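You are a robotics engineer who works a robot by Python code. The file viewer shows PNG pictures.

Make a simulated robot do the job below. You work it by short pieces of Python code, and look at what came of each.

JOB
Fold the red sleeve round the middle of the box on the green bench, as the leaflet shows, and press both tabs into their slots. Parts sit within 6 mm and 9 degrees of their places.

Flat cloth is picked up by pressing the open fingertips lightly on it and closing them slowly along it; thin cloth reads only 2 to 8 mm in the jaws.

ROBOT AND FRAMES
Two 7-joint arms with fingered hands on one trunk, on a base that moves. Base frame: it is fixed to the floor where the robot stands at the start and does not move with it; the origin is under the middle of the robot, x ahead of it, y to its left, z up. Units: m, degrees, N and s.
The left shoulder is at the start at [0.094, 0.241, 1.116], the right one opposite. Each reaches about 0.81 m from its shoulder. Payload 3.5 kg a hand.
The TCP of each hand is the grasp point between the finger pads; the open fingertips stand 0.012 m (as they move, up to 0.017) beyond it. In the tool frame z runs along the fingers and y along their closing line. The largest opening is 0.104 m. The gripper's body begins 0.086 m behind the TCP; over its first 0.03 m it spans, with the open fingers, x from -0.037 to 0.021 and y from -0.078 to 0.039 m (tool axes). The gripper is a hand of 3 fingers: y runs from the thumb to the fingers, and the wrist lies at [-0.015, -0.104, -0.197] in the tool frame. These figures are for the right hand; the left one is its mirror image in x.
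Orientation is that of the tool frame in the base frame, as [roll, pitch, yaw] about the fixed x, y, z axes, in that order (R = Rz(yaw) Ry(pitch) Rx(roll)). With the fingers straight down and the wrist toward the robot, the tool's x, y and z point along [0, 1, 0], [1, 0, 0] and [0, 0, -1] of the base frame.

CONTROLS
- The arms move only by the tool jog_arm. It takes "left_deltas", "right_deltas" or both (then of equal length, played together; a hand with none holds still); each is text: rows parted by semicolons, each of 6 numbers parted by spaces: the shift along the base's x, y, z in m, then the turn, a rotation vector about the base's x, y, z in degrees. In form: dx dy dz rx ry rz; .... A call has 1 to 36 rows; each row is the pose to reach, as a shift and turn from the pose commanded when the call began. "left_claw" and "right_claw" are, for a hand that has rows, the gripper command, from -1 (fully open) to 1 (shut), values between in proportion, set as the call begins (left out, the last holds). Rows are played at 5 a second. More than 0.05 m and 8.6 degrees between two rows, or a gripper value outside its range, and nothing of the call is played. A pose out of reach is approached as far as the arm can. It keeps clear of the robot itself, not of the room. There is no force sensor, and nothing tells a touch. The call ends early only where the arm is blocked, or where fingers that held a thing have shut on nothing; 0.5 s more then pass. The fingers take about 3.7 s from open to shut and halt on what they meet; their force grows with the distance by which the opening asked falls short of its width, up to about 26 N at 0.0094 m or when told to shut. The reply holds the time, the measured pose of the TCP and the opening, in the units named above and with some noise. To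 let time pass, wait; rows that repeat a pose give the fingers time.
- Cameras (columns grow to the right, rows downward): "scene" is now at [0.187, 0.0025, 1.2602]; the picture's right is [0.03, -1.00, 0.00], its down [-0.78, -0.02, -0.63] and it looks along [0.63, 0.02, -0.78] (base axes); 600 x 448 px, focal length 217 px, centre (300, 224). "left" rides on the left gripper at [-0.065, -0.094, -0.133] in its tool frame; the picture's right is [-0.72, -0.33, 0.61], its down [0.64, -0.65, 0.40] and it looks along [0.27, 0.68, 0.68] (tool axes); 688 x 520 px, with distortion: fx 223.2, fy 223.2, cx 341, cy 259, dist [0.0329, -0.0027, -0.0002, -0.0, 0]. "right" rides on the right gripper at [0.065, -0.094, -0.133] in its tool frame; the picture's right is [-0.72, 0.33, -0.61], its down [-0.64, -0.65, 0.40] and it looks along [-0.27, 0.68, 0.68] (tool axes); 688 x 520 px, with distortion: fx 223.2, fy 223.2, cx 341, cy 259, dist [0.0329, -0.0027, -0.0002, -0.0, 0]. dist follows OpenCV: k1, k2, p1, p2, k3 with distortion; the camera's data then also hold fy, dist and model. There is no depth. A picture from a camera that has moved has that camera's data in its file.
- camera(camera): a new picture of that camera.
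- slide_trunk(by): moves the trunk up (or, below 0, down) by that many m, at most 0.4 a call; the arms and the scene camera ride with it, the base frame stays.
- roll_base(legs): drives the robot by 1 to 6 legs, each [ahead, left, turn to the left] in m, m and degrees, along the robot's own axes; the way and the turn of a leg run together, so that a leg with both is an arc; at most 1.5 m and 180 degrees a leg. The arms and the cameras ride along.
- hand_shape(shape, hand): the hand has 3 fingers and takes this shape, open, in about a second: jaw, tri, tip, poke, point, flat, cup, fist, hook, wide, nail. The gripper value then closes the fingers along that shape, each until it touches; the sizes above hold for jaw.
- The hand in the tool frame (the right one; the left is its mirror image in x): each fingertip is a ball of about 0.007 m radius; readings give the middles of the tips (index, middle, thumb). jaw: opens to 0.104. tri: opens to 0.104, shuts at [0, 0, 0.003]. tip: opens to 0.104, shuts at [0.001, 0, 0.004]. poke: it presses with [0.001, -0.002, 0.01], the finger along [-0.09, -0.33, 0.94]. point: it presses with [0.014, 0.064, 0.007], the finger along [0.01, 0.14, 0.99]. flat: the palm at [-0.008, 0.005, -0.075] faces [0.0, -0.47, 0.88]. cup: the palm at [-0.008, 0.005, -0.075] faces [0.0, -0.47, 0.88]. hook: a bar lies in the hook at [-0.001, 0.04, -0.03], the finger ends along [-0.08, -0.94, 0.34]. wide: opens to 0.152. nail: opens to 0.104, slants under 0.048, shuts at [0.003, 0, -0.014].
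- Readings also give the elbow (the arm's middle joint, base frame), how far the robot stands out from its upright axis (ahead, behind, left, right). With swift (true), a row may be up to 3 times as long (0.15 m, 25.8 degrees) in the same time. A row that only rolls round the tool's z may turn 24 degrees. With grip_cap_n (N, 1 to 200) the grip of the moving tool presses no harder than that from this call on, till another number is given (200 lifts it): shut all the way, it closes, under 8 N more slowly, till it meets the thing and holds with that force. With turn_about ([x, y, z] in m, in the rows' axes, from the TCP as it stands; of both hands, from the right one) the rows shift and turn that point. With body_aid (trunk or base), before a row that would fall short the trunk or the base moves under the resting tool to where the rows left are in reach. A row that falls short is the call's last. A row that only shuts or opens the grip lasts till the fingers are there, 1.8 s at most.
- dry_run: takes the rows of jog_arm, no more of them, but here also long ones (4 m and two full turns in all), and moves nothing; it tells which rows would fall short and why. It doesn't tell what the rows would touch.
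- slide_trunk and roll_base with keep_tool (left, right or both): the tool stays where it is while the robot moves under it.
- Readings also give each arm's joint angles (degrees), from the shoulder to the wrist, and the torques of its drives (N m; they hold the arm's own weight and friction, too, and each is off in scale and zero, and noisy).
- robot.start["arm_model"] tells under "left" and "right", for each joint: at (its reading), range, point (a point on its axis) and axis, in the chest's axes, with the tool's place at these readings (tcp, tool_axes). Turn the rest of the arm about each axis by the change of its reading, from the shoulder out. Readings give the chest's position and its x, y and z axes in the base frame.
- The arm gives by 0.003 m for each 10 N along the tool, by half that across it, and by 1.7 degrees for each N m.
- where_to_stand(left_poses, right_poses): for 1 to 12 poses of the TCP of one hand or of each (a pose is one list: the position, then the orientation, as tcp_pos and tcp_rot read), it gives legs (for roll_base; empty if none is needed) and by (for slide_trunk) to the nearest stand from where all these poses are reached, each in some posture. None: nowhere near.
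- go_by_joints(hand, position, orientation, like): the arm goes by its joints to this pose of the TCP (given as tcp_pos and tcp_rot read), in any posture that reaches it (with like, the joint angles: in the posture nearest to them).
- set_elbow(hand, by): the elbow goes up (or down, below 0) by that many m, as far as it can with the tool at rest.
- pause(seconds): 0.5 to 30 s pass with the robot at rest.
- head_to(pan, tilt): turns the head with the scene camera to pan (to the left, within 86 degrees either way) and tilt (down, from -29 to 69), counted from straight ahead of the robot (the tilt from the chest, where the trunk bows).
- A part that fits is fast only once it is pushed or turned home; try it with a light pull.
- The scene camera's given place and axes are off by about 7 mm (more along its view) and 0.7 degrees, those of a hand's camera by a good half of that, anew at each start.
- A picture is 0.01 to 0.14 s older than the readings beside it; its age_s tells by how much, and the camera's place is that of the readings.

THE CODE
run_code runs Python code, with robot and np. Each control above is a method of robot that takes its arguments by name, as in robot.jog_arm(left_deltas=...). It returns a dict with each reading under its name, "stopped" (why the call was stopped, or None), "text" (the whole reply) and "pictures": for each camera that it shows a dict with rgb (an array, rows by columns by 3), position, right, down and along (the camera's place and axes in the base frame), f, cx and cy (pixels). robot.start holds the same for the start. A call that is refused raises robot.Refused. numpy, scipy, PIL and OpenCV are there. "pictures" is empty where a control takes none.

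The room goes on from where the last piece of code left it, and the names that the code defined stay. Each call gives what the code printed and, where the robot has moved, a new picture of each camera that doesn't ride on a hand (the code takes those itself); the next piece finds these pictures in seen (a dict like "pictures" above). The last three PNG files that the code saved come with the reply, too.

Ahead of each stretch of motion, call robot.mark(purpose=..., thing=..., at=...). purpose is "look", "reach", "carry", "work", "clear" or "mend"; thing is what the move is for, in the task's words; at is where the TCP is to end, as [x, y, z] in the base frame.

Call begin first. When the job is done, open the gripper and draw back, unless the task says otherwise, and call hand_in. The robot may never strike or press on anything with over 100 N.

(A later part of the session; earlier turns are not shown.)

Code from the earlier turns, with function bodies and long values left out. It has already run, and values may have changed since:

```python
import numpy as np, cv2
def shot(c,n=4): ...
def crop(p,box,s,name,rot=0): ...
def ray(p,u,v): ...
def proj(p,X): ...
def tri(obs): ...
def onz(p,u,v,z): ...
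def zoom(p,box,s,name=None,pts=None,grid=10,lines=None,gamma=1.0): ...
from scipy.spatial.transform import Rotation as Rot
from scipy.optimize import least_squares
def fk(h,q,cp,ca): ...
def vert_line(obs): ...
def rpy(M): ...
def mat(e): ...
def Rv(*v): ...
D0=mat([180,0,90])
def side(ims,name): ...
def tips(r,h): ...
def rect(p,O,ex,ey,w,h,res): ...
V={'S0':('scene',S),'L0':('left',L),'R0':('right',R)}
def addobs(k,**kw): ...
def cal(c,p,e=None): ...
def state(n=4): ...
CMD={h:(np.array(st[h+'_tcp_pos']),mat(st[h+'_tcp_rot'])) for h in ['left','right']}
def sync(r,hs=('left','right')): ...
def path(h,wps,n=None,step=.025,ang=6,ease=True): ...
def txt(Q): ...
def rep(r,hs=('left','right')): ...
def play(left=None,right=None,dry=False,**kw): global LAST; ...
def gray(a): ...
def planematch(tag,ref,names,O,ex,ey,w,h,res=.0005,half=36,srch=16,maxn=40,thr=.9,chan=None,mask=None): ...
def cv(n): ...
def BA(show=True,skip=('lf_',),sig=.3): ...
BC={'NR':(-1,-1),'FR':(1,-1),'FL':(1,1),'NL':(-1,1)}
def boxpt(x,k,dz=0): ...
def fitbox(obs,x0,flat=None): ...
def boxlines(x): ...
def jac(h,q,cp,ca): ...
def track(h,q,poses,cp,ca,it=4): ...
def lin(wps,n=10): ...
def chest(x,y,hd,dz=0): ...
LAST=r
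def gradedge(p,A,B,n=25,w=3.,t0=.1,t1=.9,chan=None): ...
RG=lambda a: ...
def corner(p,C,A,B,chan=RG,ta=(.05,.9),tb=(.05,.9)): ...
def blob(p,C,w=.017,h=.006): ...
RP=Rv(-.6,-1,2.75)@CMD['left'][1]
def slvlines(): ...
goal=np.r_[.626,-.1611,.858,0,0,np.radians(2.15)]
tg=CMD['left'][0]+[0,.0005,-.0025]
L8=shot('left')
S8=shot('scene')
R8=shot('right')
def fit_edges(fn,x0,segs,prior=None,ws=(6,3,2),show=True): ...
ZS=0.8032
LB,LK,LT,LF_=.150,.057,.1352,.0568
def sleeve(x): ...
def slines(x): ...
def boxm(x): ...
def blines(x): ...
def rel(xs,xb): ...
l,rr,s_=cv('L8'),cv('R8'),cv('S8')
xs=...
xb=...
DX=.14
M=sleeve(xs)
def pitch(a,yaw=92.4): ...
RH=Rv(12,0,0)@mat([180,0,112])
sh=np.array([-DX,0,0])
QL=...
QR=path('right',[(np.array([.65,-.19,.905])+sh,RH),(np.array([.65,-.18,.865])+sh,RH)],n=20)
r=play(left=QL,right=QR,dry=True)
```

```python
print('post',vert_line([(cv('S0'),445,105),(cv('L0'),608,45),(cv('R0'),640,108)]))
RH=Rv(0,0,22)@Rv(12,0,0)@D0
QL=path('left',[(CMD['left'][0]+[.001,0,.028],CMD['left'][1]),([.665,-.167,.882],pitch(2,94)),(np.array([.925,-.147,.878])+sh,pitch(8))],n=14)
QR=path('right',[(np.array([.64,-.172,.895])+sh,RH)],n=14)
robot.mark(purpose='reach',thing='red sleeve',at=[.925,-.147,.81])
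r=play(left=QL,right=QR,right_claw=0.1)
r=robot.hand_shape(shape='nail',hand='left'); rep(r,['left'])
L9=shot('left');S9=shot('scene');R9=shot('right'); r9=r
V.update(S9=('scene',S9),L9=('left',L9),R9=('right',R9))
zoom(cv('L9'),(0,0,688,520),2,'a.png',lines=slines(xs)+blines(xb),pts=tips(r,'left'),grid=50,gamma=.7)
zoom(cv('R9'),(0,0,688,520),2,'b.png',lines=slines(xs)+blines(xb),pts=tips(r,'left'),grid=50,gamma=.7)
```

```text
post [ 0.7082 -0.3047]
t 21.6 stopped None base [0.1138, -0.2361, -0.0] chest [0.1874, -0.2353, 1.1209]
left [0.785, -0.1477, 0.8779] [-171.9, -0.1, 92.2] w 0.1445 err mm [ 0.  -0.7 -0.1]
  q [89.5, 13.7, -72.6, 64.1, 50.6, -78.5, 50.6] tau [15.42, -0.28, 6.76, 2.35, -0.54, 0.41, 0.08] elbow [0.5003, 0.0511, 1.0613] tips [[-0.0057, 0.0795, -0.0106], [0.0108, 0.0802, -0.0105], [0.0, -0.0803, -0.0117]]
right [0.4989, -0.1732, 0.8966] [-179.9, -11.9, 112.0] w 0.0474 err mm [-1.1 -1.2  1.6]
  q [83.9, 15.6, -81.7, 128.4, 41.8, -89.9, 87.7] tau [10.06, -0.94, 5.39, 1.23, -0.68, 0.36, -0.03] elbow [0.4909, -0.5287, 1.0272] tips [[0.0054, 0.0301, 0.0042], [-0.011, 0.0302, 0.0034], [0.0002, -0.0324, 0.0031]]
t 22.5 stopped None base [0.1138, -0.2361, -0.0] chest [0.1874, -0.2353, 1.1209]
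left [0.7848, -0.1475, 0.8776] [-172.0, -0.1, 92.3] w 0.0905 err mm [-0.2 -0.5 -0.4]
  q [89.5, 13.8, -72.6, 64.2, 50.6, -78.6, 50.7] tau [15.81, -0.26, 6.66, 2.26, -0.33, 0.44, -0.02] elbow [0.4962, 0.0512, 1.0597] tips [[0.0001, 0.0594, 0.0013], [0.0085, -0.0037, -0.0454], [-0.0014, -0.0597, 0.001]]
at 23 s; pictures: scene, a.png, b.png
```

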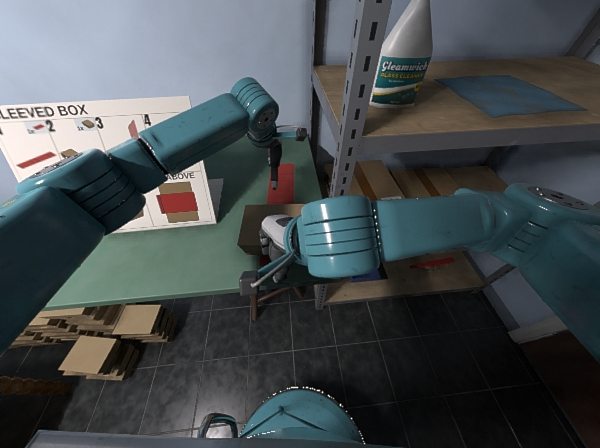

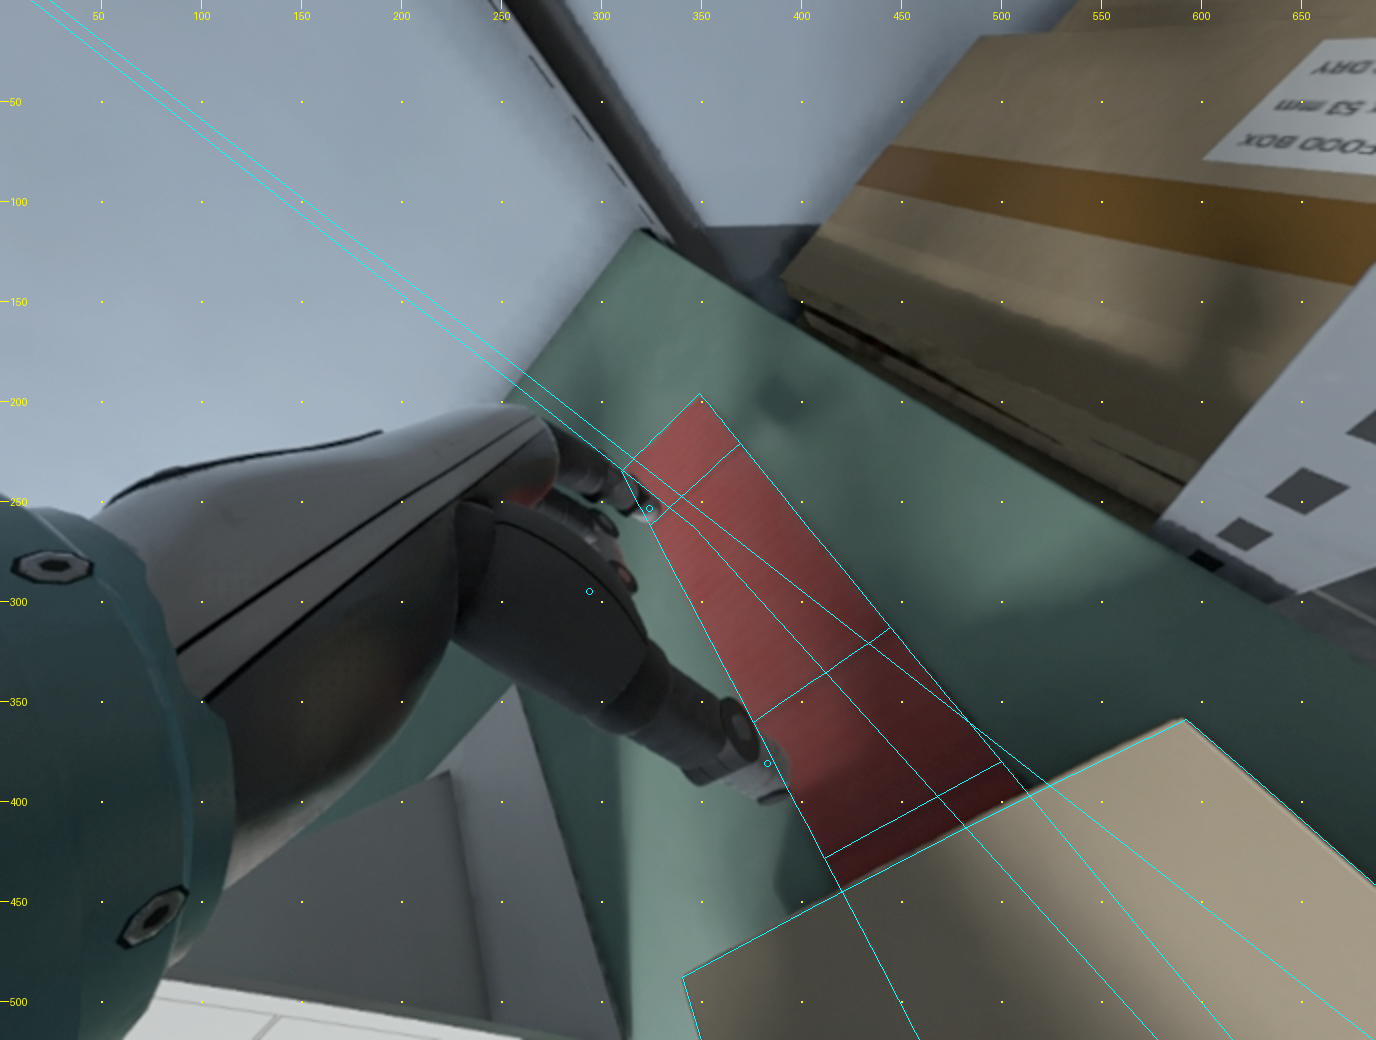

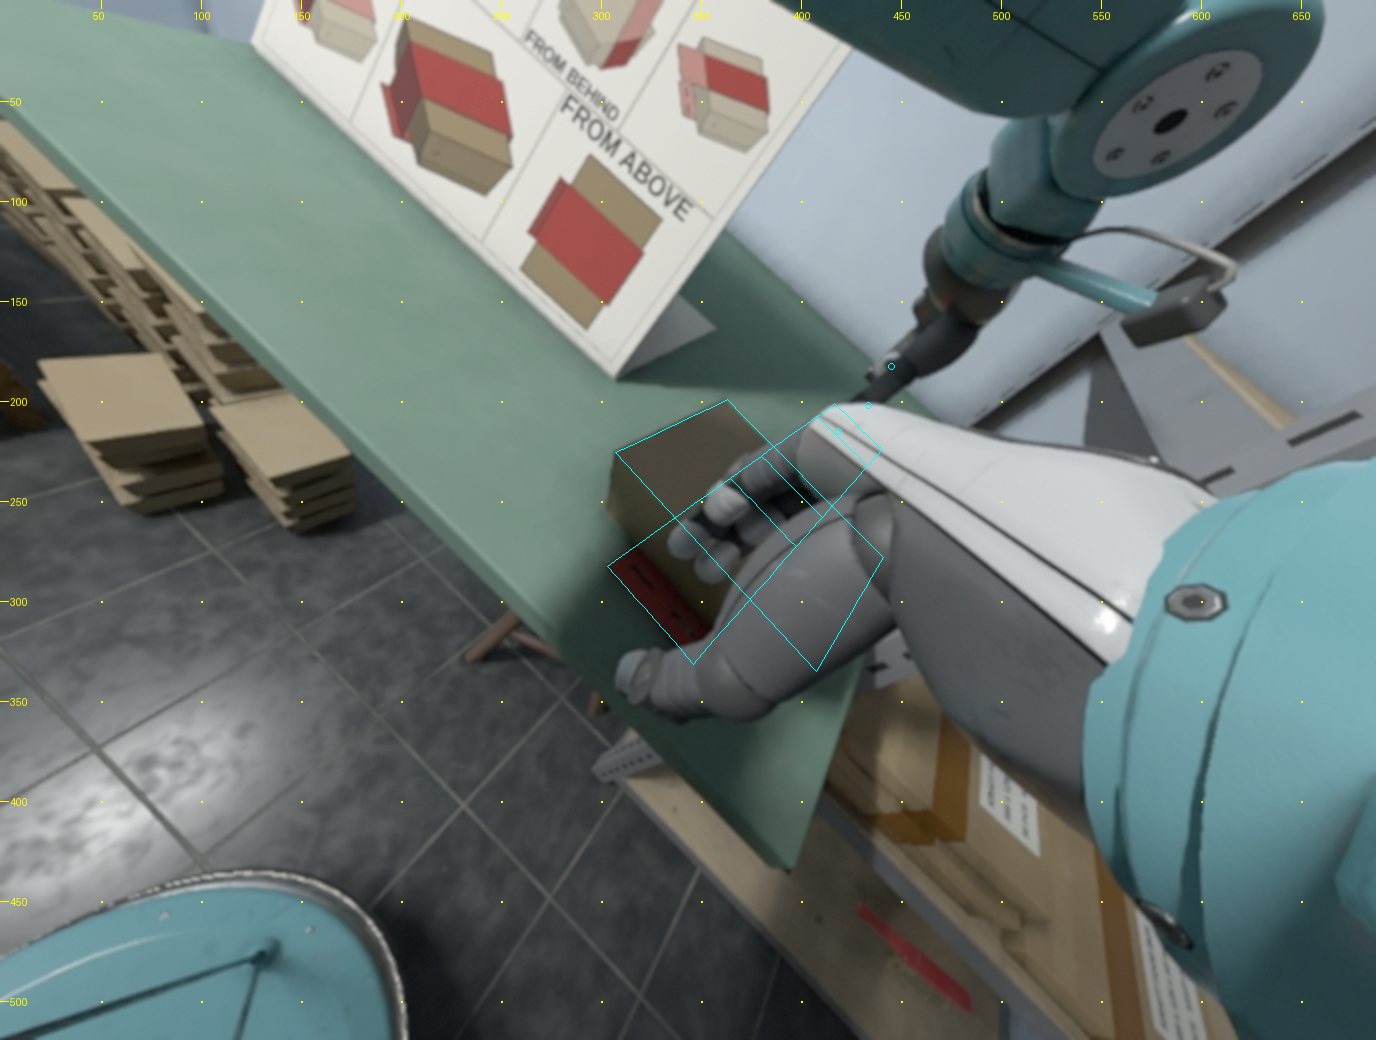

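```python
zsh=tri([(cv('S0'),379,57),(cv('R0'),446,119)])[0]; print(zsh)
a,b=onz(cv('S0'),462,112.5,zsh[2]),onz(cv('S0'),558,107.5,zsh[2]); print(a,b,LAST['stands out'])
xf=np.interp(.53,[-a[1],-b[1]],[a[0],b[0]]); print('shelf front',xf,'elbow after',LAST['right_elbow'][0]+.125+.072)
assert xf>LAST['right_elbow'][0]+.125+.072+.025
robot.mark(purpose='reach',thing='red sleeve',at=[.925,-.147,.81])
r=robot.roll_base(legs=[[0.125,0,0]]); LAST=r; sync(r); rep(r)
L10=shot('left');S10=shot('scene');R10=shot('right'); r10=r
V.update(S10=('scene',S10),L10=('left',L10),R10=('right',R10))
M=sleeve(xs); endl=[[M[k] for k in ['c3L','fL','fR','c3R','c3L']]]
zoom(cv('L10'),(0,0,688,520),2,'a.png',lines=endl,pts=tips(r,'left'),grid=50,gamma=.7)
zoom(cv('R10'),(0,0,688,520),2,'b.png',lines=slines(xs)+blines(xb),pts=tips(r,'right'),grid=50,gamma=.7)
```

```text
[ 1.1652 -0.251   1.0298]
[ 0.7185 -0.3534  1.0298] [ 0.7513 -0.5926  1.0298] [0.768, 0.24, 0.36, 0.36]
shelf front 0.7427545222036982 elbow after 0.6879
t 24.2 stopped None base [0.2377, -0.235, -0.3] chest [0.3107, -0.2343, 1.1214]
left [0.909, -0.1484, 0.877] [-171.9, -0.1, 92.1] w 0.1016 err mm [0. 0. 0.]
  q [89.5, 13.7, -72.7, 64.2, 50.6, -78.6, 50.7] tau [15.74, -0.14, 7.05, 2.5, -0.34, 0.43, 0.03] elbow [0.6237, 0.0498, 1.0587] tips [[0.0003, 0.0587, 0.0022], [0.009, -0.0032, -0.0467], [-0.001, -0.0598, 0.0022]]
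right [0.6227, -0.1744, 0.8964] [-179.9, -12.0, 111.8] w 0.0474 err mm [0. 0. 0.]
  q [83.9, 15.7, -81.7, 128.5, 41.8, -89.9, 87.8] tau [10.62, -1.43, 5.61, 1.06, -0.51, 0.23, 0.03] elbow [0.6132, -0.5274, 1.0277] tips [[0.0054, 0.0301, 0.0042], [-0.011, 0.0302, 0.0034], [0.0002, -0.0324, 0.0031]]
at 24 s; pictures: scene, a.png, b.png
```

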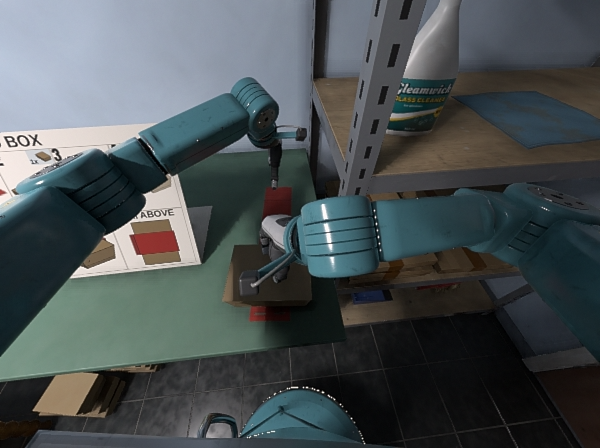

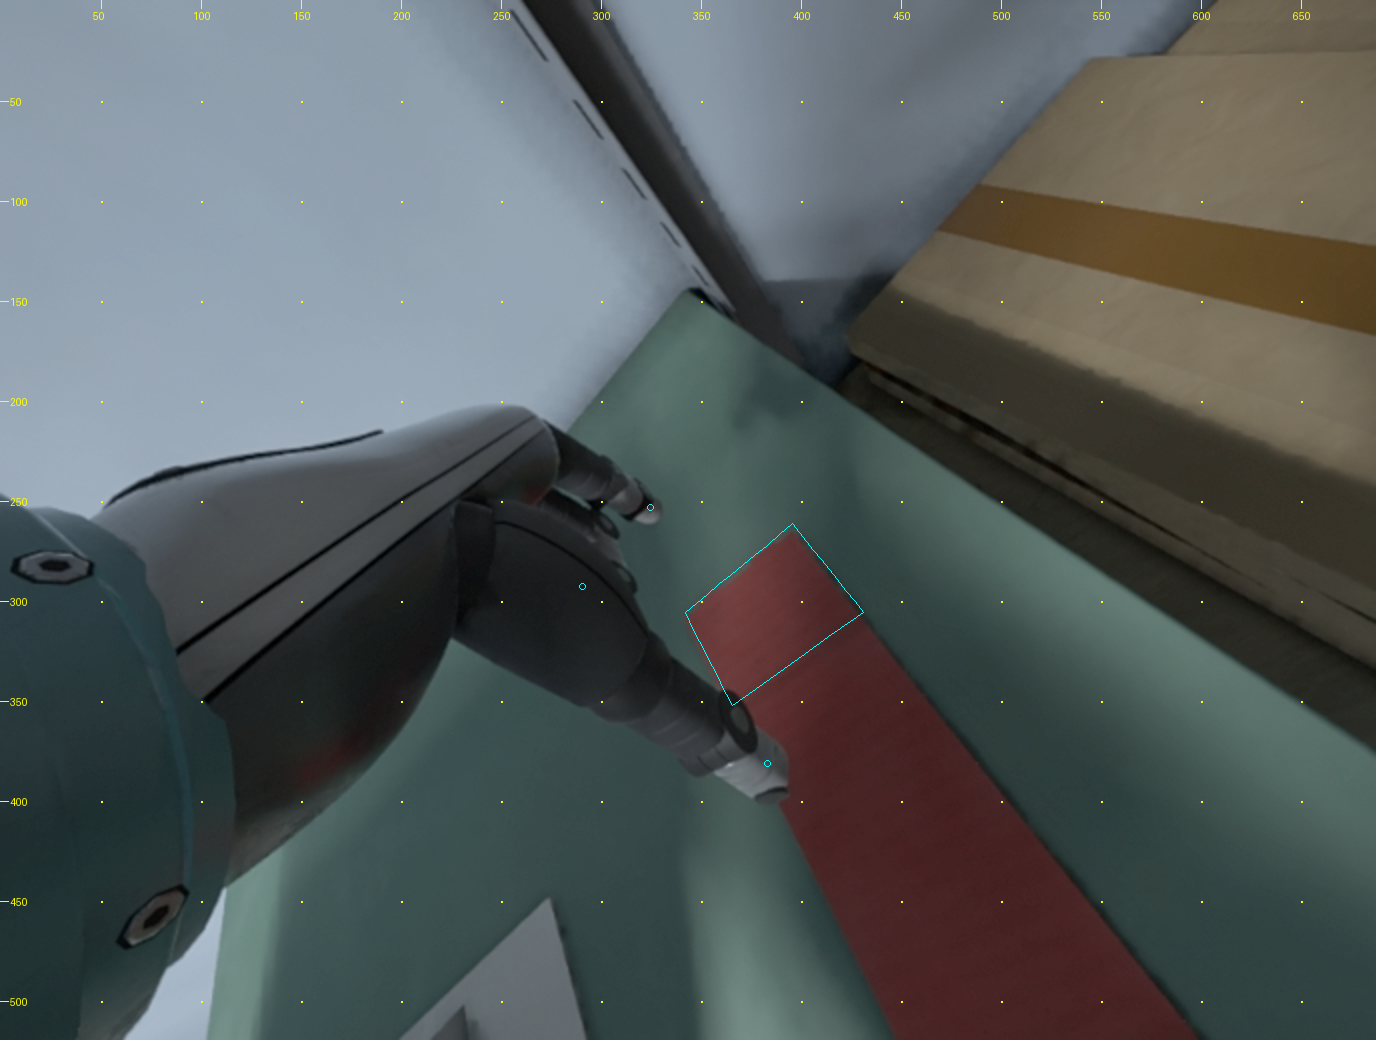

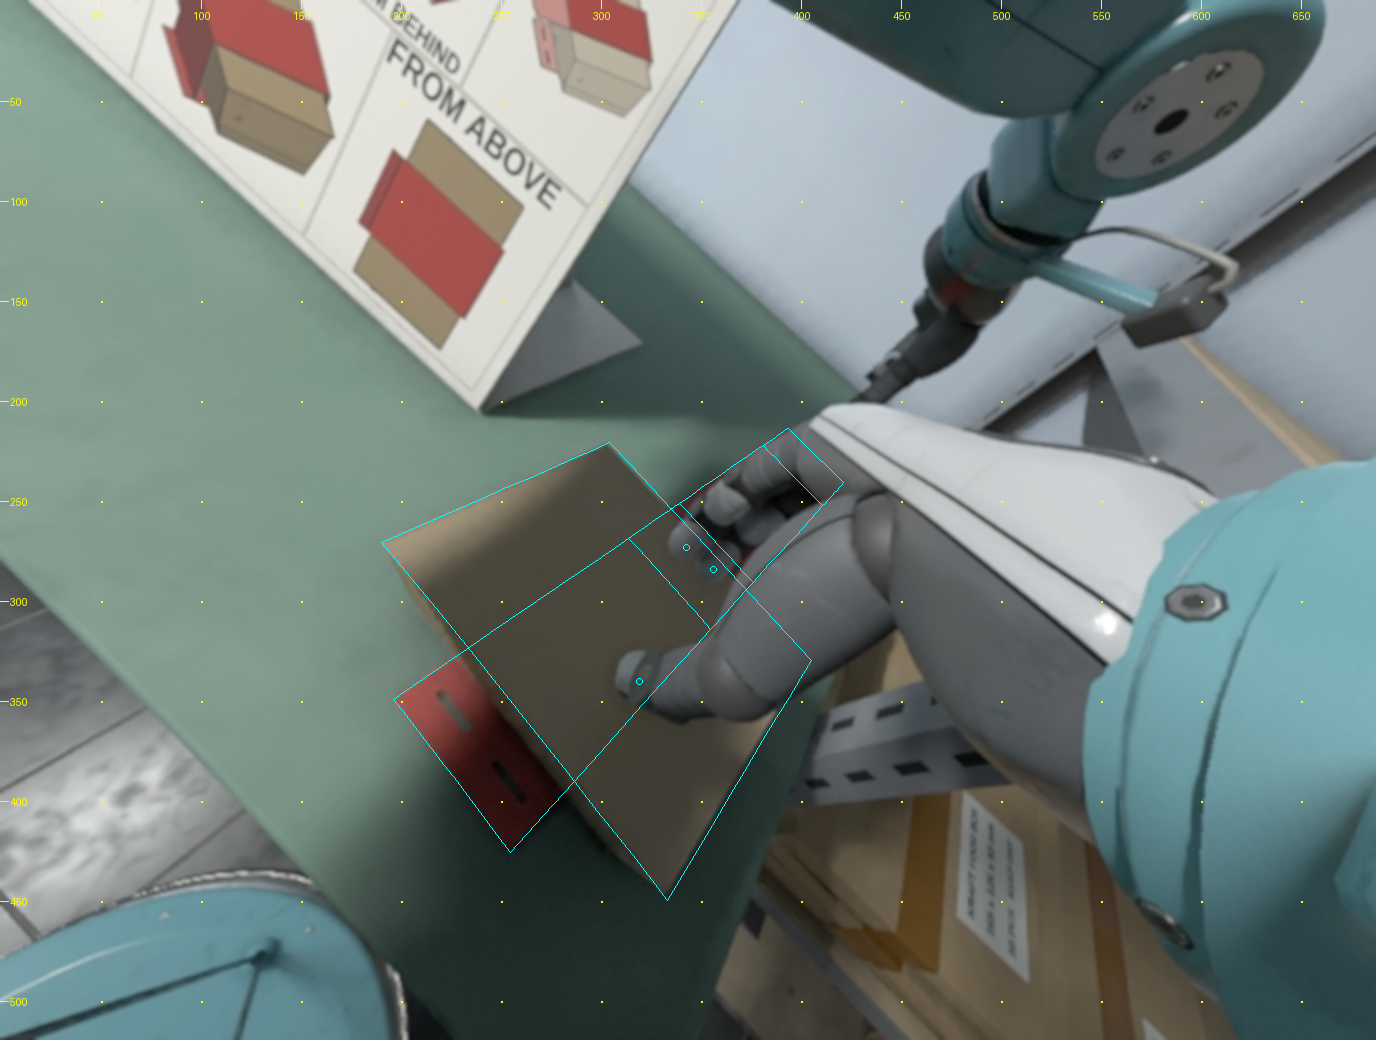

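```python
QL=path('left',[([.932,-.1485,.822],pitch(8))],n=11)
QR=path('right',[([.632,-.166,.885],RH),([.632,-.166,.8685],RH)],n=11)
robot.mark(purpose='reach',thing='red sleeve',at=[.932,-.1485,.805])
r=play(left=QL,right=QR,left_claw=0.15)
L11=shot('left',8);S11=shot('scene');R11=shot('right'); r11=r
V.update(S11=('scene',S11),L11=('left',L11),R11=('right',R11))
zoom(cv('L11'),(250,190,420,380),7,'a.png',lines=endl,pts=tips(r,'left'),grid=10,gamma=.55)
zoom(cv('R11'),(140,150,460,480),3.5,'b.png',lines=slines(xs)+blines(xb),pts=tips(r,'right'),grid=50,gamma=.6)
print(tips(r,'left'),tips(r,'right'))
```

```text
t 26.9 stopped None base [0.2381, -0.2342, 0.1] chest [0.3106, -0.2342, 1.1215]
left [0.9311, -0.149, 0.8228] [-172.0, -0.1, 92.2] w 0.0447 err mm [-0.9 -0.5  0.8]
  q [85.7, 8.1, -73.2, 50.0, 48.4, -69.2, 45.5] tau [16.01, -0.72, 5.53, 2.97, -0.36, 0.45, 0.04] elbow [0.6229, 0.0195, 1.0404] tips [[-0.0005, 0.0288, -0.0139], [0.009, -0.0032, -0.0467], [-0.0013, -0.0299, -0.0159]]
right [0.6329, -0.1655, 0.8693] [180.0, -12.0, 111.8] w 0.0472 err mm [0.9 0.5 0.8]
  q [81.1, 15.1, -84.4, 124.8, 37.4, -86.4, 86.4] tau [9.45, -0.72, 4.64, 1.49, -0.37, 0.08, 0.01] elbow [0.6096, -0.5282, 1.0139] tips [[0.0054, 0.0301, 0.0042], [-0.011, 0.0302, 0.0034], [0.0002, -0.0324, 0.0031]]
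[[ 0.9616 -0.1483  0.8326]
 [ 0.9341 -0.14    0.8695]
 [ 0.9038 -0.1514  0.8427]] [[ 0.6586 -0.1486  0.8663]
 [ 0.6647 -0.1636  0.8637]
 [ 0.6025 -0.1768  0.8663]]
at 27 s; pictures: scene, a.png, b.png
```

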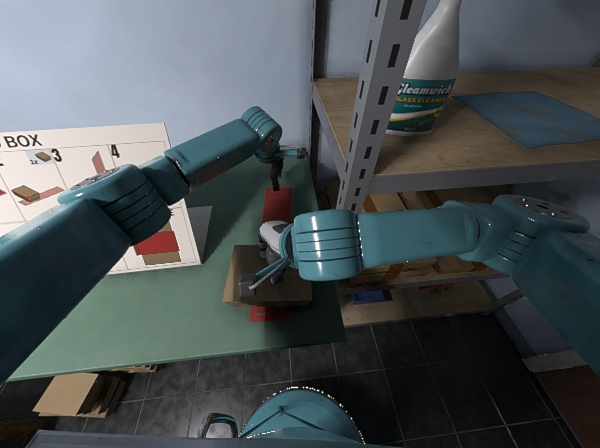

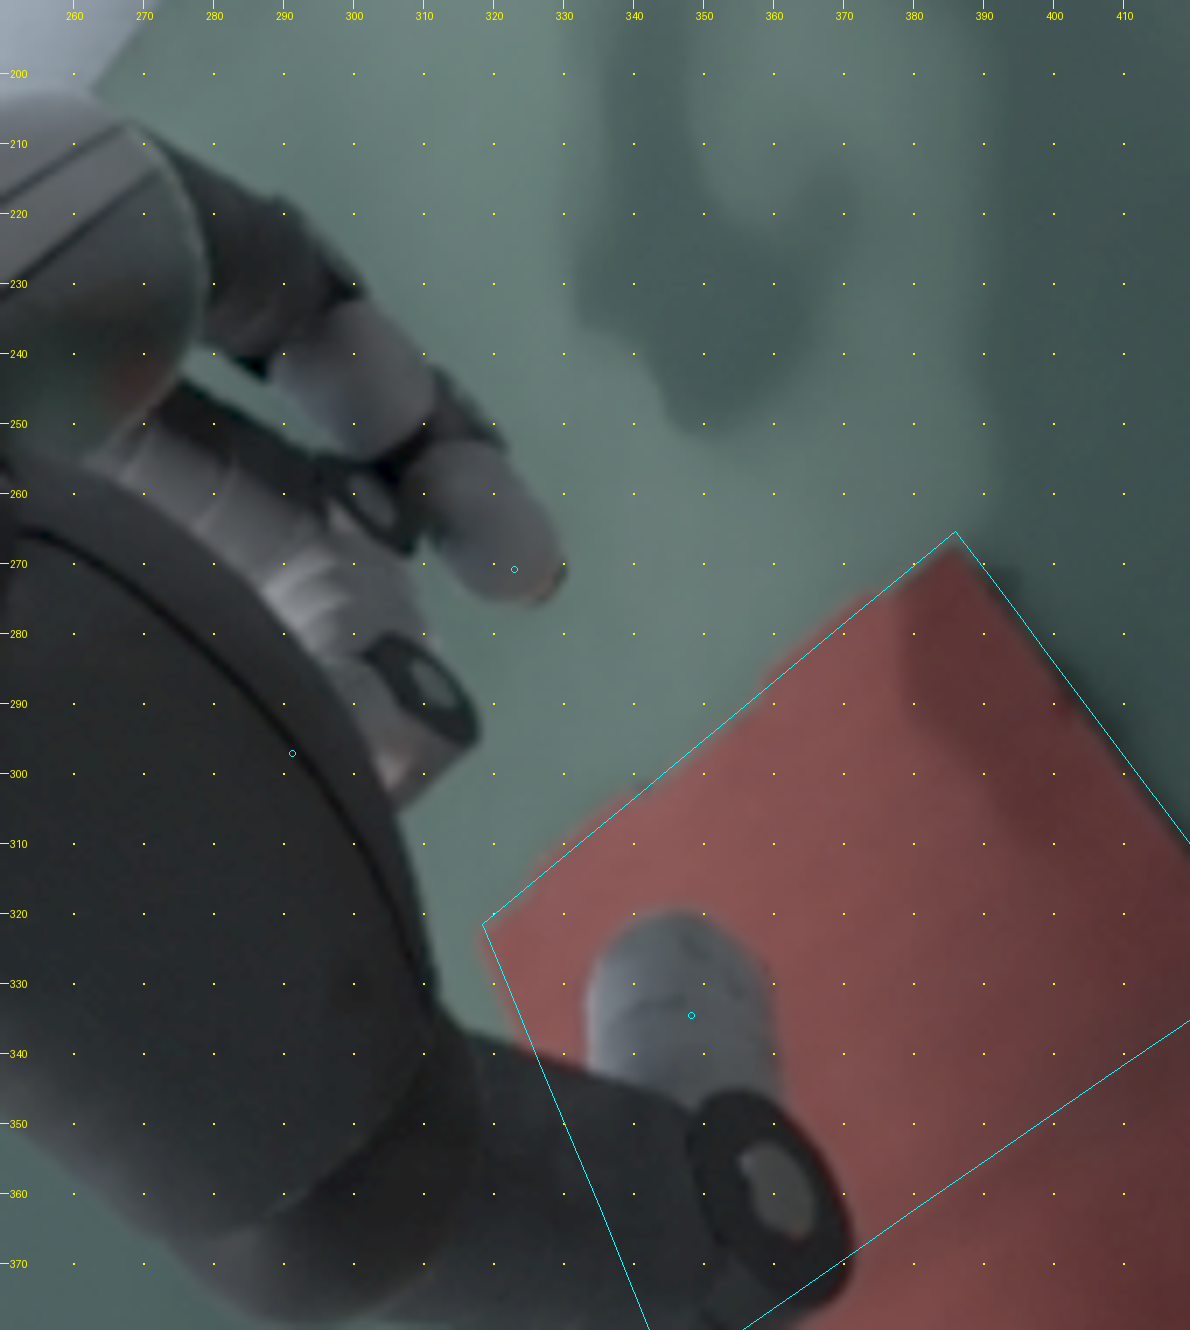

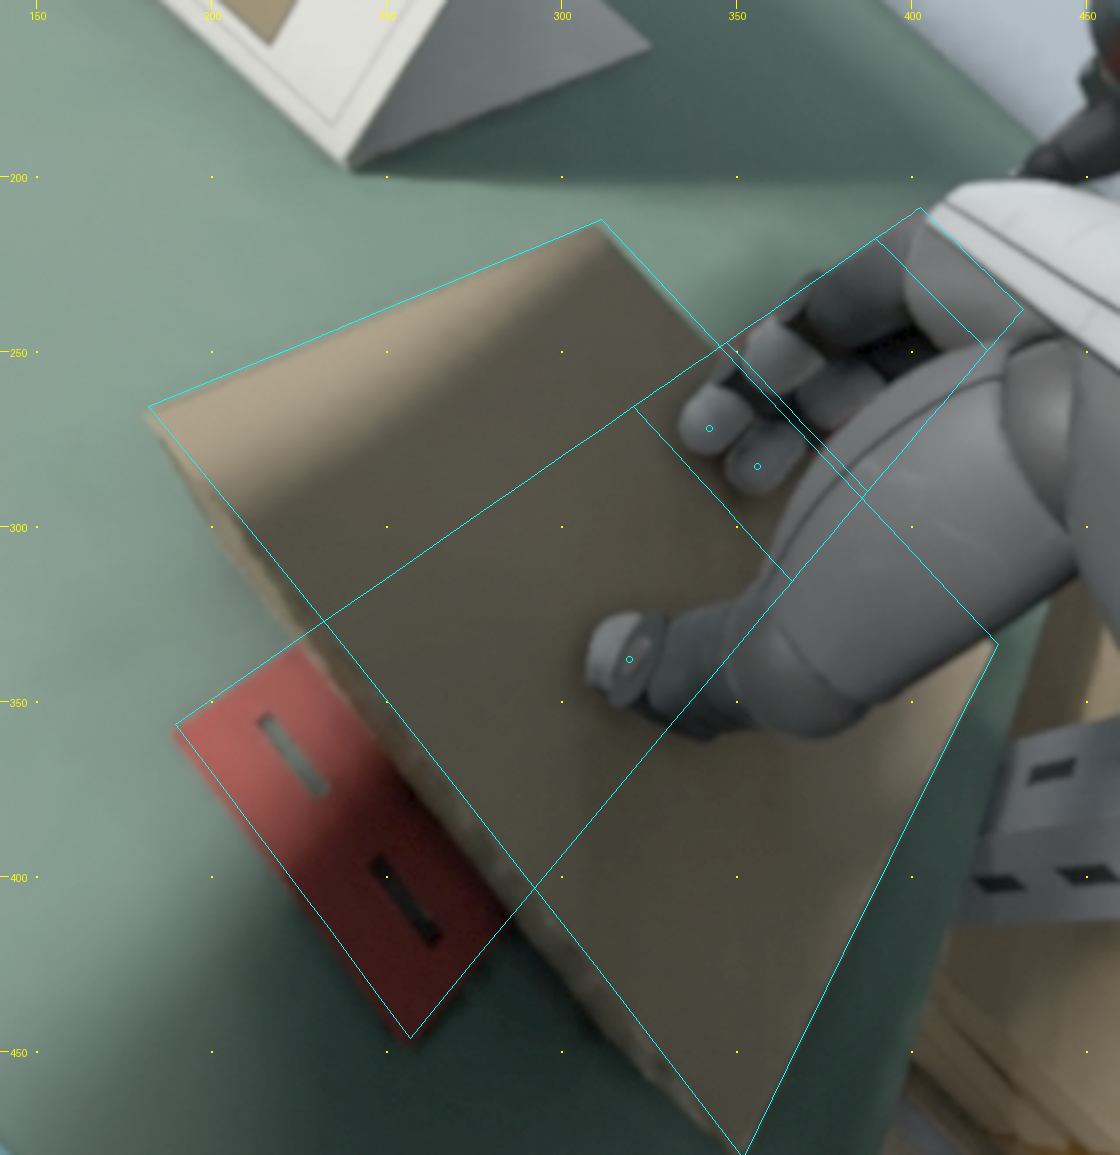

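```python
def force(h,r0,r1,pt=None):
    p,M_,J=jac(h,r1[h+'_joint angles'],r1['chest position'],r1['chest axes'])
    Jv=J[:3] if pt is None else J[:3]+np.cross(J[3:].T,pt-p).T
    dt=np.array(r1[h+'_joint torques'])-r0[h+'_joint torques']; w=1/np.array([.4,.4,.3,.3,.1,.07,.04])
    return -np.linalg.lstsq(Jv.T*w[:,None],dt*w,rcond=None)[0].round(1)
QL=path('left',[(CMD['left'][0]+[-.004,.0005,-.0225],pitch(8))],n=5)
QR=path('right',[(CMD['right'][0]+[0,0,-.0015],RH)],n=5)
r=play(left=QL,right=QR)
print(force('left',r11,r,tips(r,'left')[0]),force('right',r10,r,tips(r,'right')[1]),tips(r,'left')[0])
L12=shot('left',8); r12=r; V.update(L12=('left',L12))
zoom(cv('L12'),(280,220,390,340),10,'a.png',lines=endl,pts=tips(r,'left'),grid=10,gamma=.55)
```

```text
t 28.5 stopped None base [0.2381, -0.2342, 0.1] chest [0.3105, -0.2342, 1.1215]
left [0.9289, -0.1489, 0.8003] [-172.0, 0.1, 92.6] w 0.0447 err mm [ 0.9 -0.9  0.8]
  q [83.5, 8.2, -73.7, 50.1, 46.7, -67.5, 47.0] tau [15.64, -1.35, 5.38, 2.7, -0.37, 0.34, 0.01] elbow [0.6208, 0.0189, 1.0287] tips [[-0.0005, 0.0288, -0.0139], [0.009, -0.0032, -0.0467], [-0.0013, -0.0299, -0.0159]]
right [0.6329, -0.1653, 0.869] [179.8, -12.0, 111.8] w 0.0473 err mm [0.9 0.7 2. ]
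  q [81.1, 15.1, -84.5, 124.8, 37.1, -86.4, 86.4] tau [8.69, -0.44, 4.01, 0.82, -0.2, 0.0, 0.02] elbow [0.6096, -0.5282, 1.0139] tips [[0.0054, 0.0301, 0.0042], [-0.011, 0.0302, 0.0034], [0.0002, -0.0324, 0.0031]]
[ 0.3 -0.   0.5] [-0.6 -0.3  4.3] [ 0.9593 -0.148   0.8101]
at 28 s; pictures: scene, a.png
```

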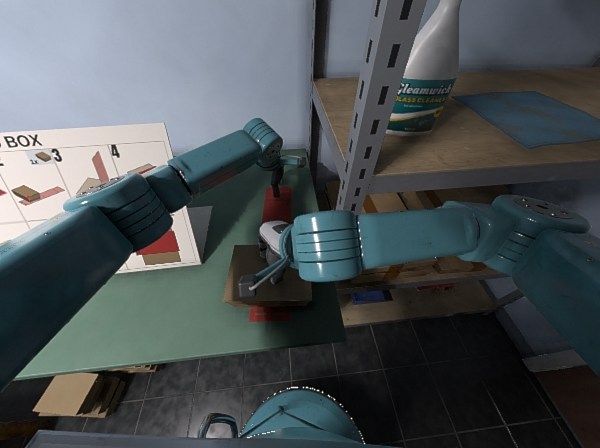

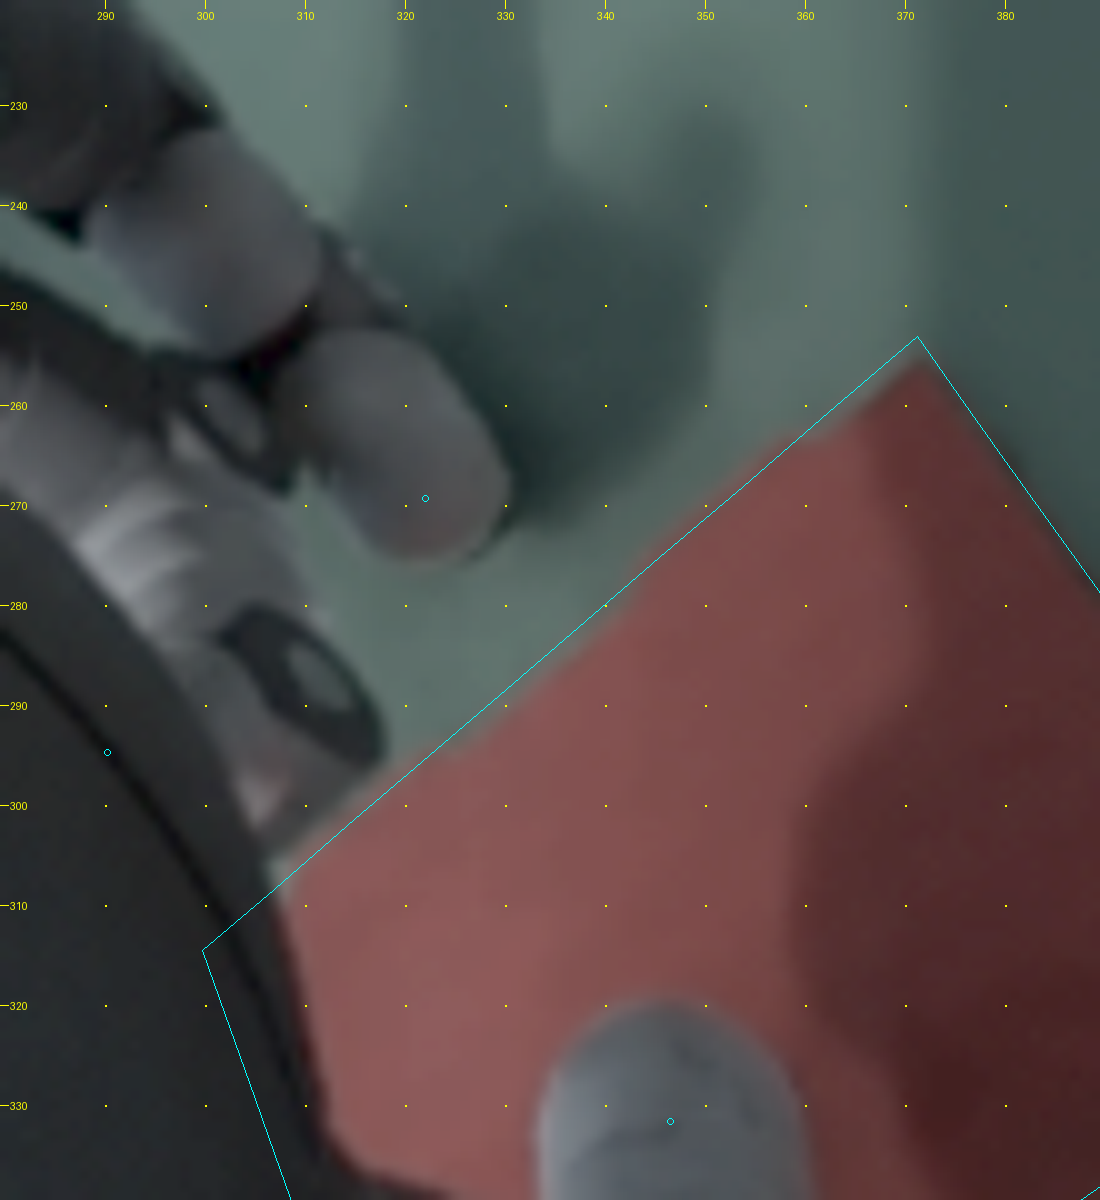

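```python
p=cv('L12'); print(onz(p,329,273.5,.803),onz(p,336,285,.8032))
robot.mark(purpose='work',thing='red sleeve',at=[.912,-.149,.797])
dS=M['d']
r=play(left=path('left',[(CMD['left'][0]-.003*dS+[0,0,-.003],pitch(8)),(CMD['left'][0]-.007*dS+[0,0,-.003],pitch(8))],n=3))
print(force('left',r11,r,tips(r,'left')[0]),tips(r,'left')[0])
L13=shot('left',8); r13=r; V.update(L13=('left',L13))
zoom(cv('L13'),(280,220,390,340),10,'a.png',pts=tips(r,'left'),grid=10,gamma=.55)
```

```text
[ 0.9567 -0.1487  0.803 ] [ 0.9436 -0.1502  0.8032]
t 29.5 stopped None base [0.2381, -0.2342, 0.1] chest [0.3104, -0.2344, 1.1215]
left [0.9192, -0.1487, 0.7986] [-172.1, 0.0, 92.8] w 0.0447 err mm [-1.8 -0.4  2.1]
  q [82.7, 9.7, -73.9, 53.7, 45.9, -68.4, 48.8] tau [15.3, -0.84, 5.72, 1.99, -0.29, 0.35, -0.07] elbow [0.6195, 0.0261, 1.0245] tips [[-0.0005, 0.0288, -0.0139], [0.009, -0.0032, -0.0467], [-0.0013, -0.0299, -0.0159]]
[-0.2 -0.2  1.3] [ 0.9496 -0.1477  0.8084]
at 30 s; pictures: scene, a.png
```

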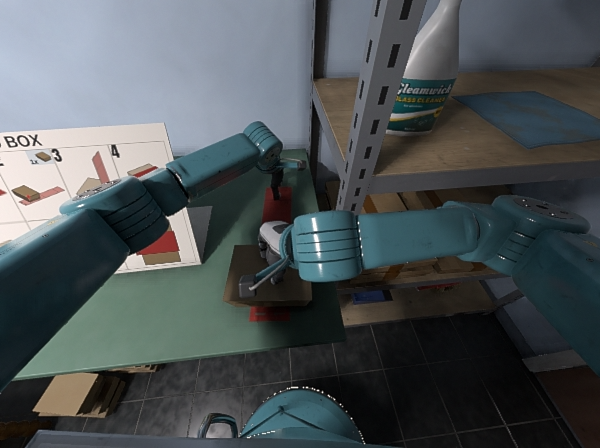

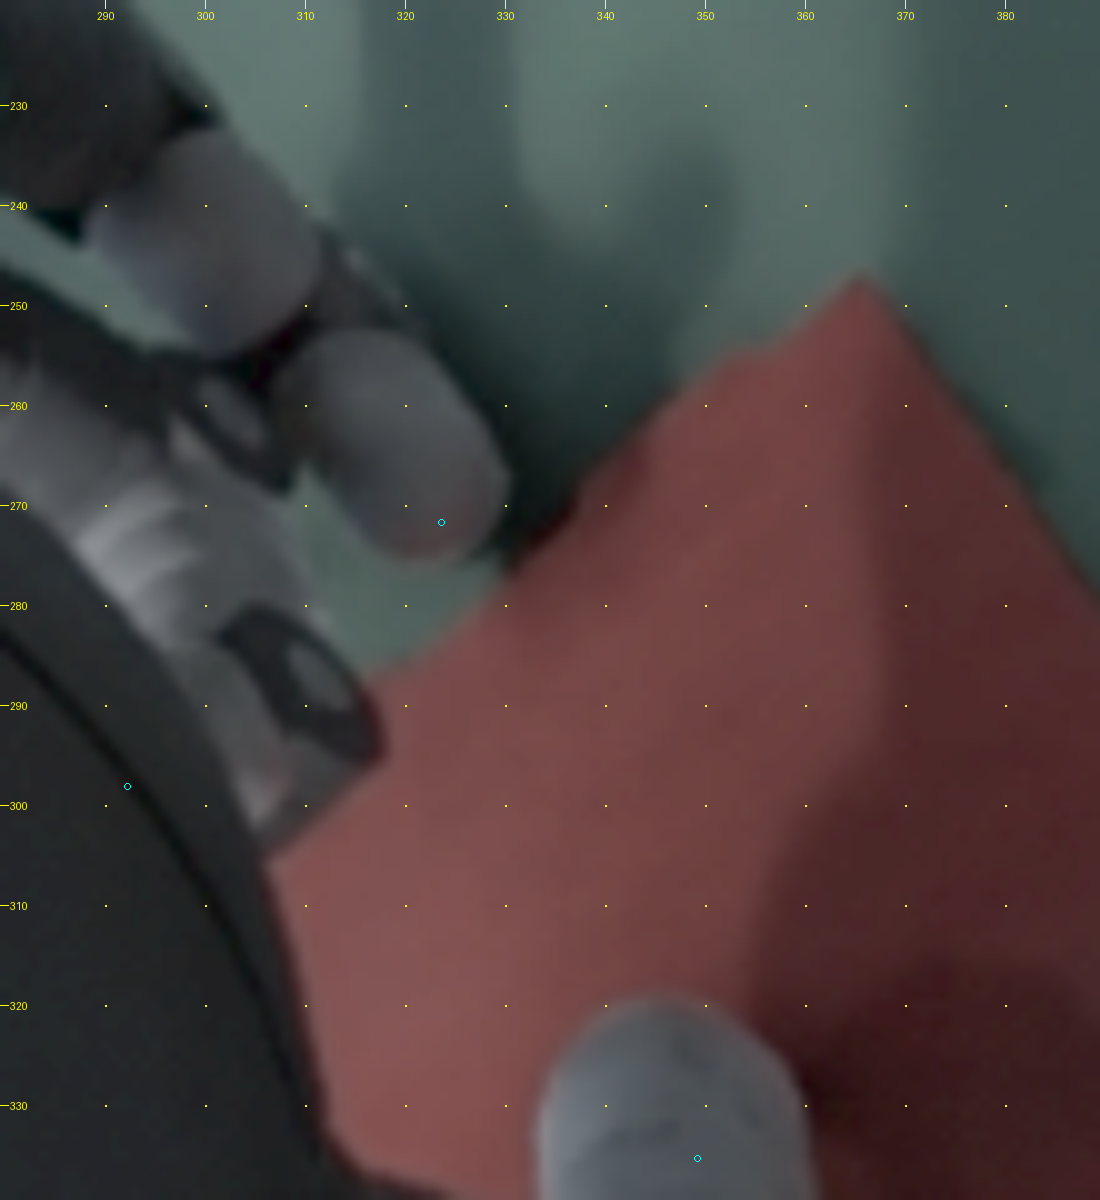

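```python
r=play(left=path('left',[(CMD['left'][0]+[0,0,-.003],pitch(8))],n=2))
print(force('left',r11,r,tips(r,'left')[0]),tips(r,'left')[0])
L14=shot('left',8); r14=r; V.update(L14=('left',L14))
zoom(cv('L14'),(280,220,390,340),10,'a.png',pts=tips(r,'left'),grid=10,gamma=.55)
```

```text
t 30.4 stopped None base [0.2381, -0.2342, 0.1] chest [0.3102, -0.2344, 1.1215]
left [0.9212, -0.1484, 0.7955] [-172.4, 0.1, 92.6] w 0.0445 err mm [ 0.2 -0.1  2. ]
  q [82.5, 9.6, -73.9, 53.6, 45.6, -68.1, 49.0] tau [12.53, -0.84, 4.23, 2.66, 0.18, 0.0, -0.04] elbow [0.6169, 0.0279, 1.0242] tips [[-0.001, 0.0292, -0.0148], [0.009, -0.0032, -0.0467], [-0.0013, -0.0299, -0.0159]]
[1.  0.5 5. ] [ 0.9521 -0.148   0.8063]
at 30 s; pictures: scene, a.png
```

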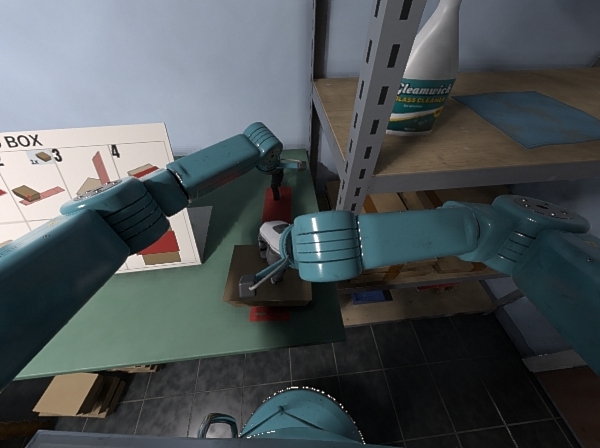

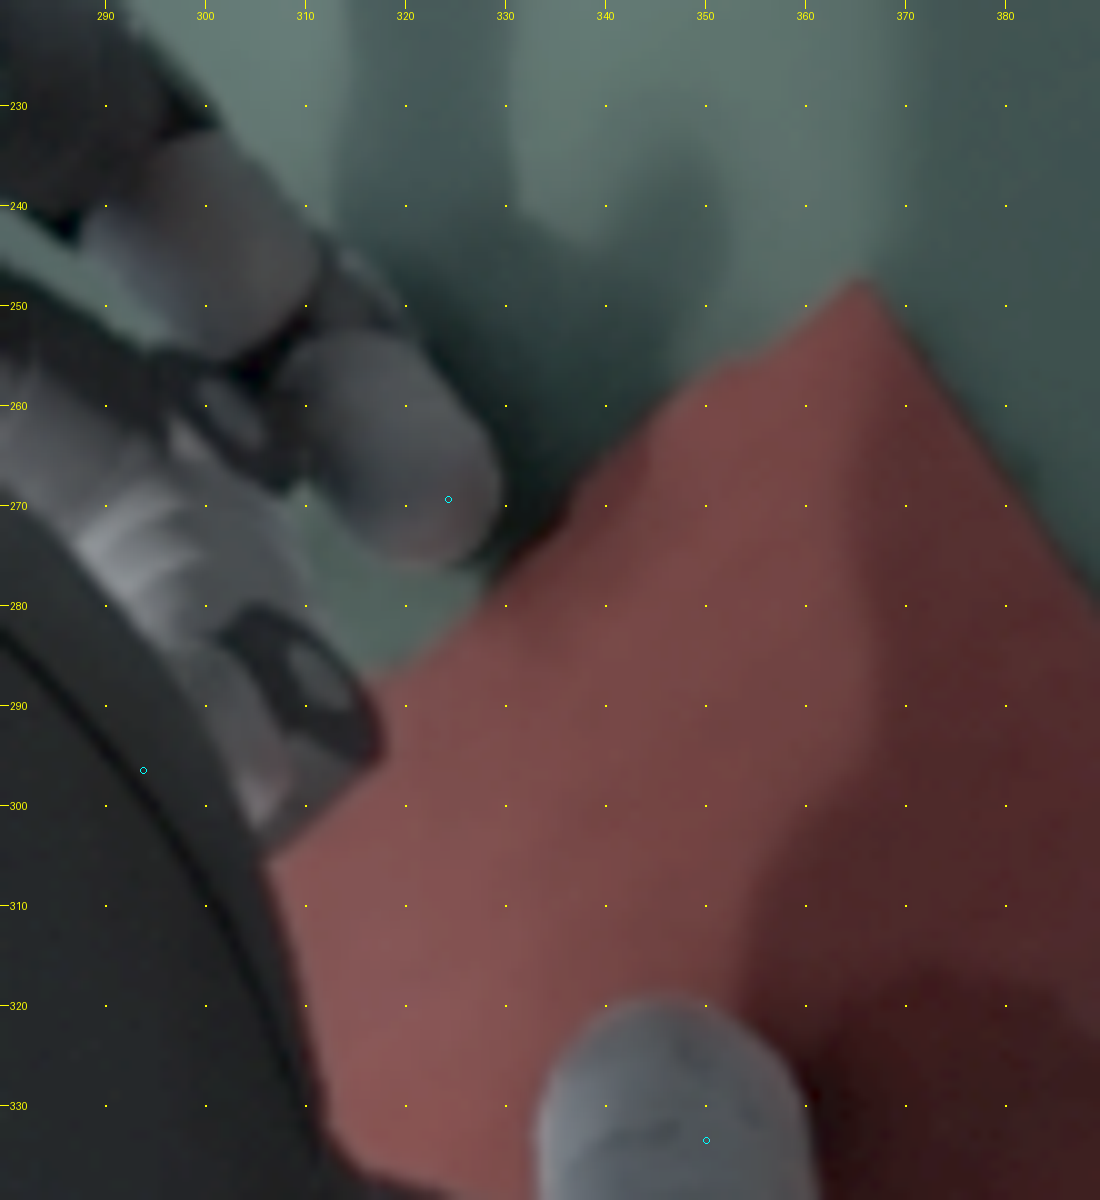

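```python
R14=shot('right',6); S14=shot('scene',6)
r=play(left=path('left',[(CMD['left'][0]-.009*dS,pitch(8))],n=4))
print(force('left',r11,r,tips(r,'left')[0]),force('right',r10,r,tips(r,'right')[1]),tips(r,'left')[0])
L15=shot('left',8); R15=shot('right',6); S15=shot('scene',6); r15=r; V.update(L15=('left',L15),R15=('right',R15),R14=('right',R14),S15=('scene',S15),S14=('scene',S14))
side([zoom(cv('L14'),(290,230,400,340),8,grid=10,gamma=.55),zoom(cv('L15'),(290,230,400,340),8,grid=10,gamma=.55)],'a.png')
side([zoom(cv('R14'),(170,250,320,460),5,grid=10,gamma=.55),zoom(cv('R15'),(170,250,320,460),5,grid=10,gamma=.55)],'b.png')
```

```text
t 31.8 stopped None base [0.2381, -0.2342, 0.1] chest [0.3103, -0.2344, 1.1215]
left [0.9145, -0.1496, 0.7983] [-172.8, 0.2, 92.8] w 0.0466 err mm [ 2.5 -0.9  4.8]
  q [81.9, 11.4, -74.0, 57.9, 44.7, -69.4, 51.1] tau [10.35, -0.99, 3.76, 1.98, 0.85, -0.88, -0.12] elbow [0.6152, 0.0362, 1.0191] tips [[-0.0014, 0.0315, -0.0138], [0.009, -0.0032, -0.0467], [-0.0013, -0.0299, -0.0159]]
[ 5.7 -0.6  6.2] [0.1 0.1 3.3] [ 0.9475 -0.1494  0.808 ]
at 32 s; pictures: scene, a.png, b.png
```

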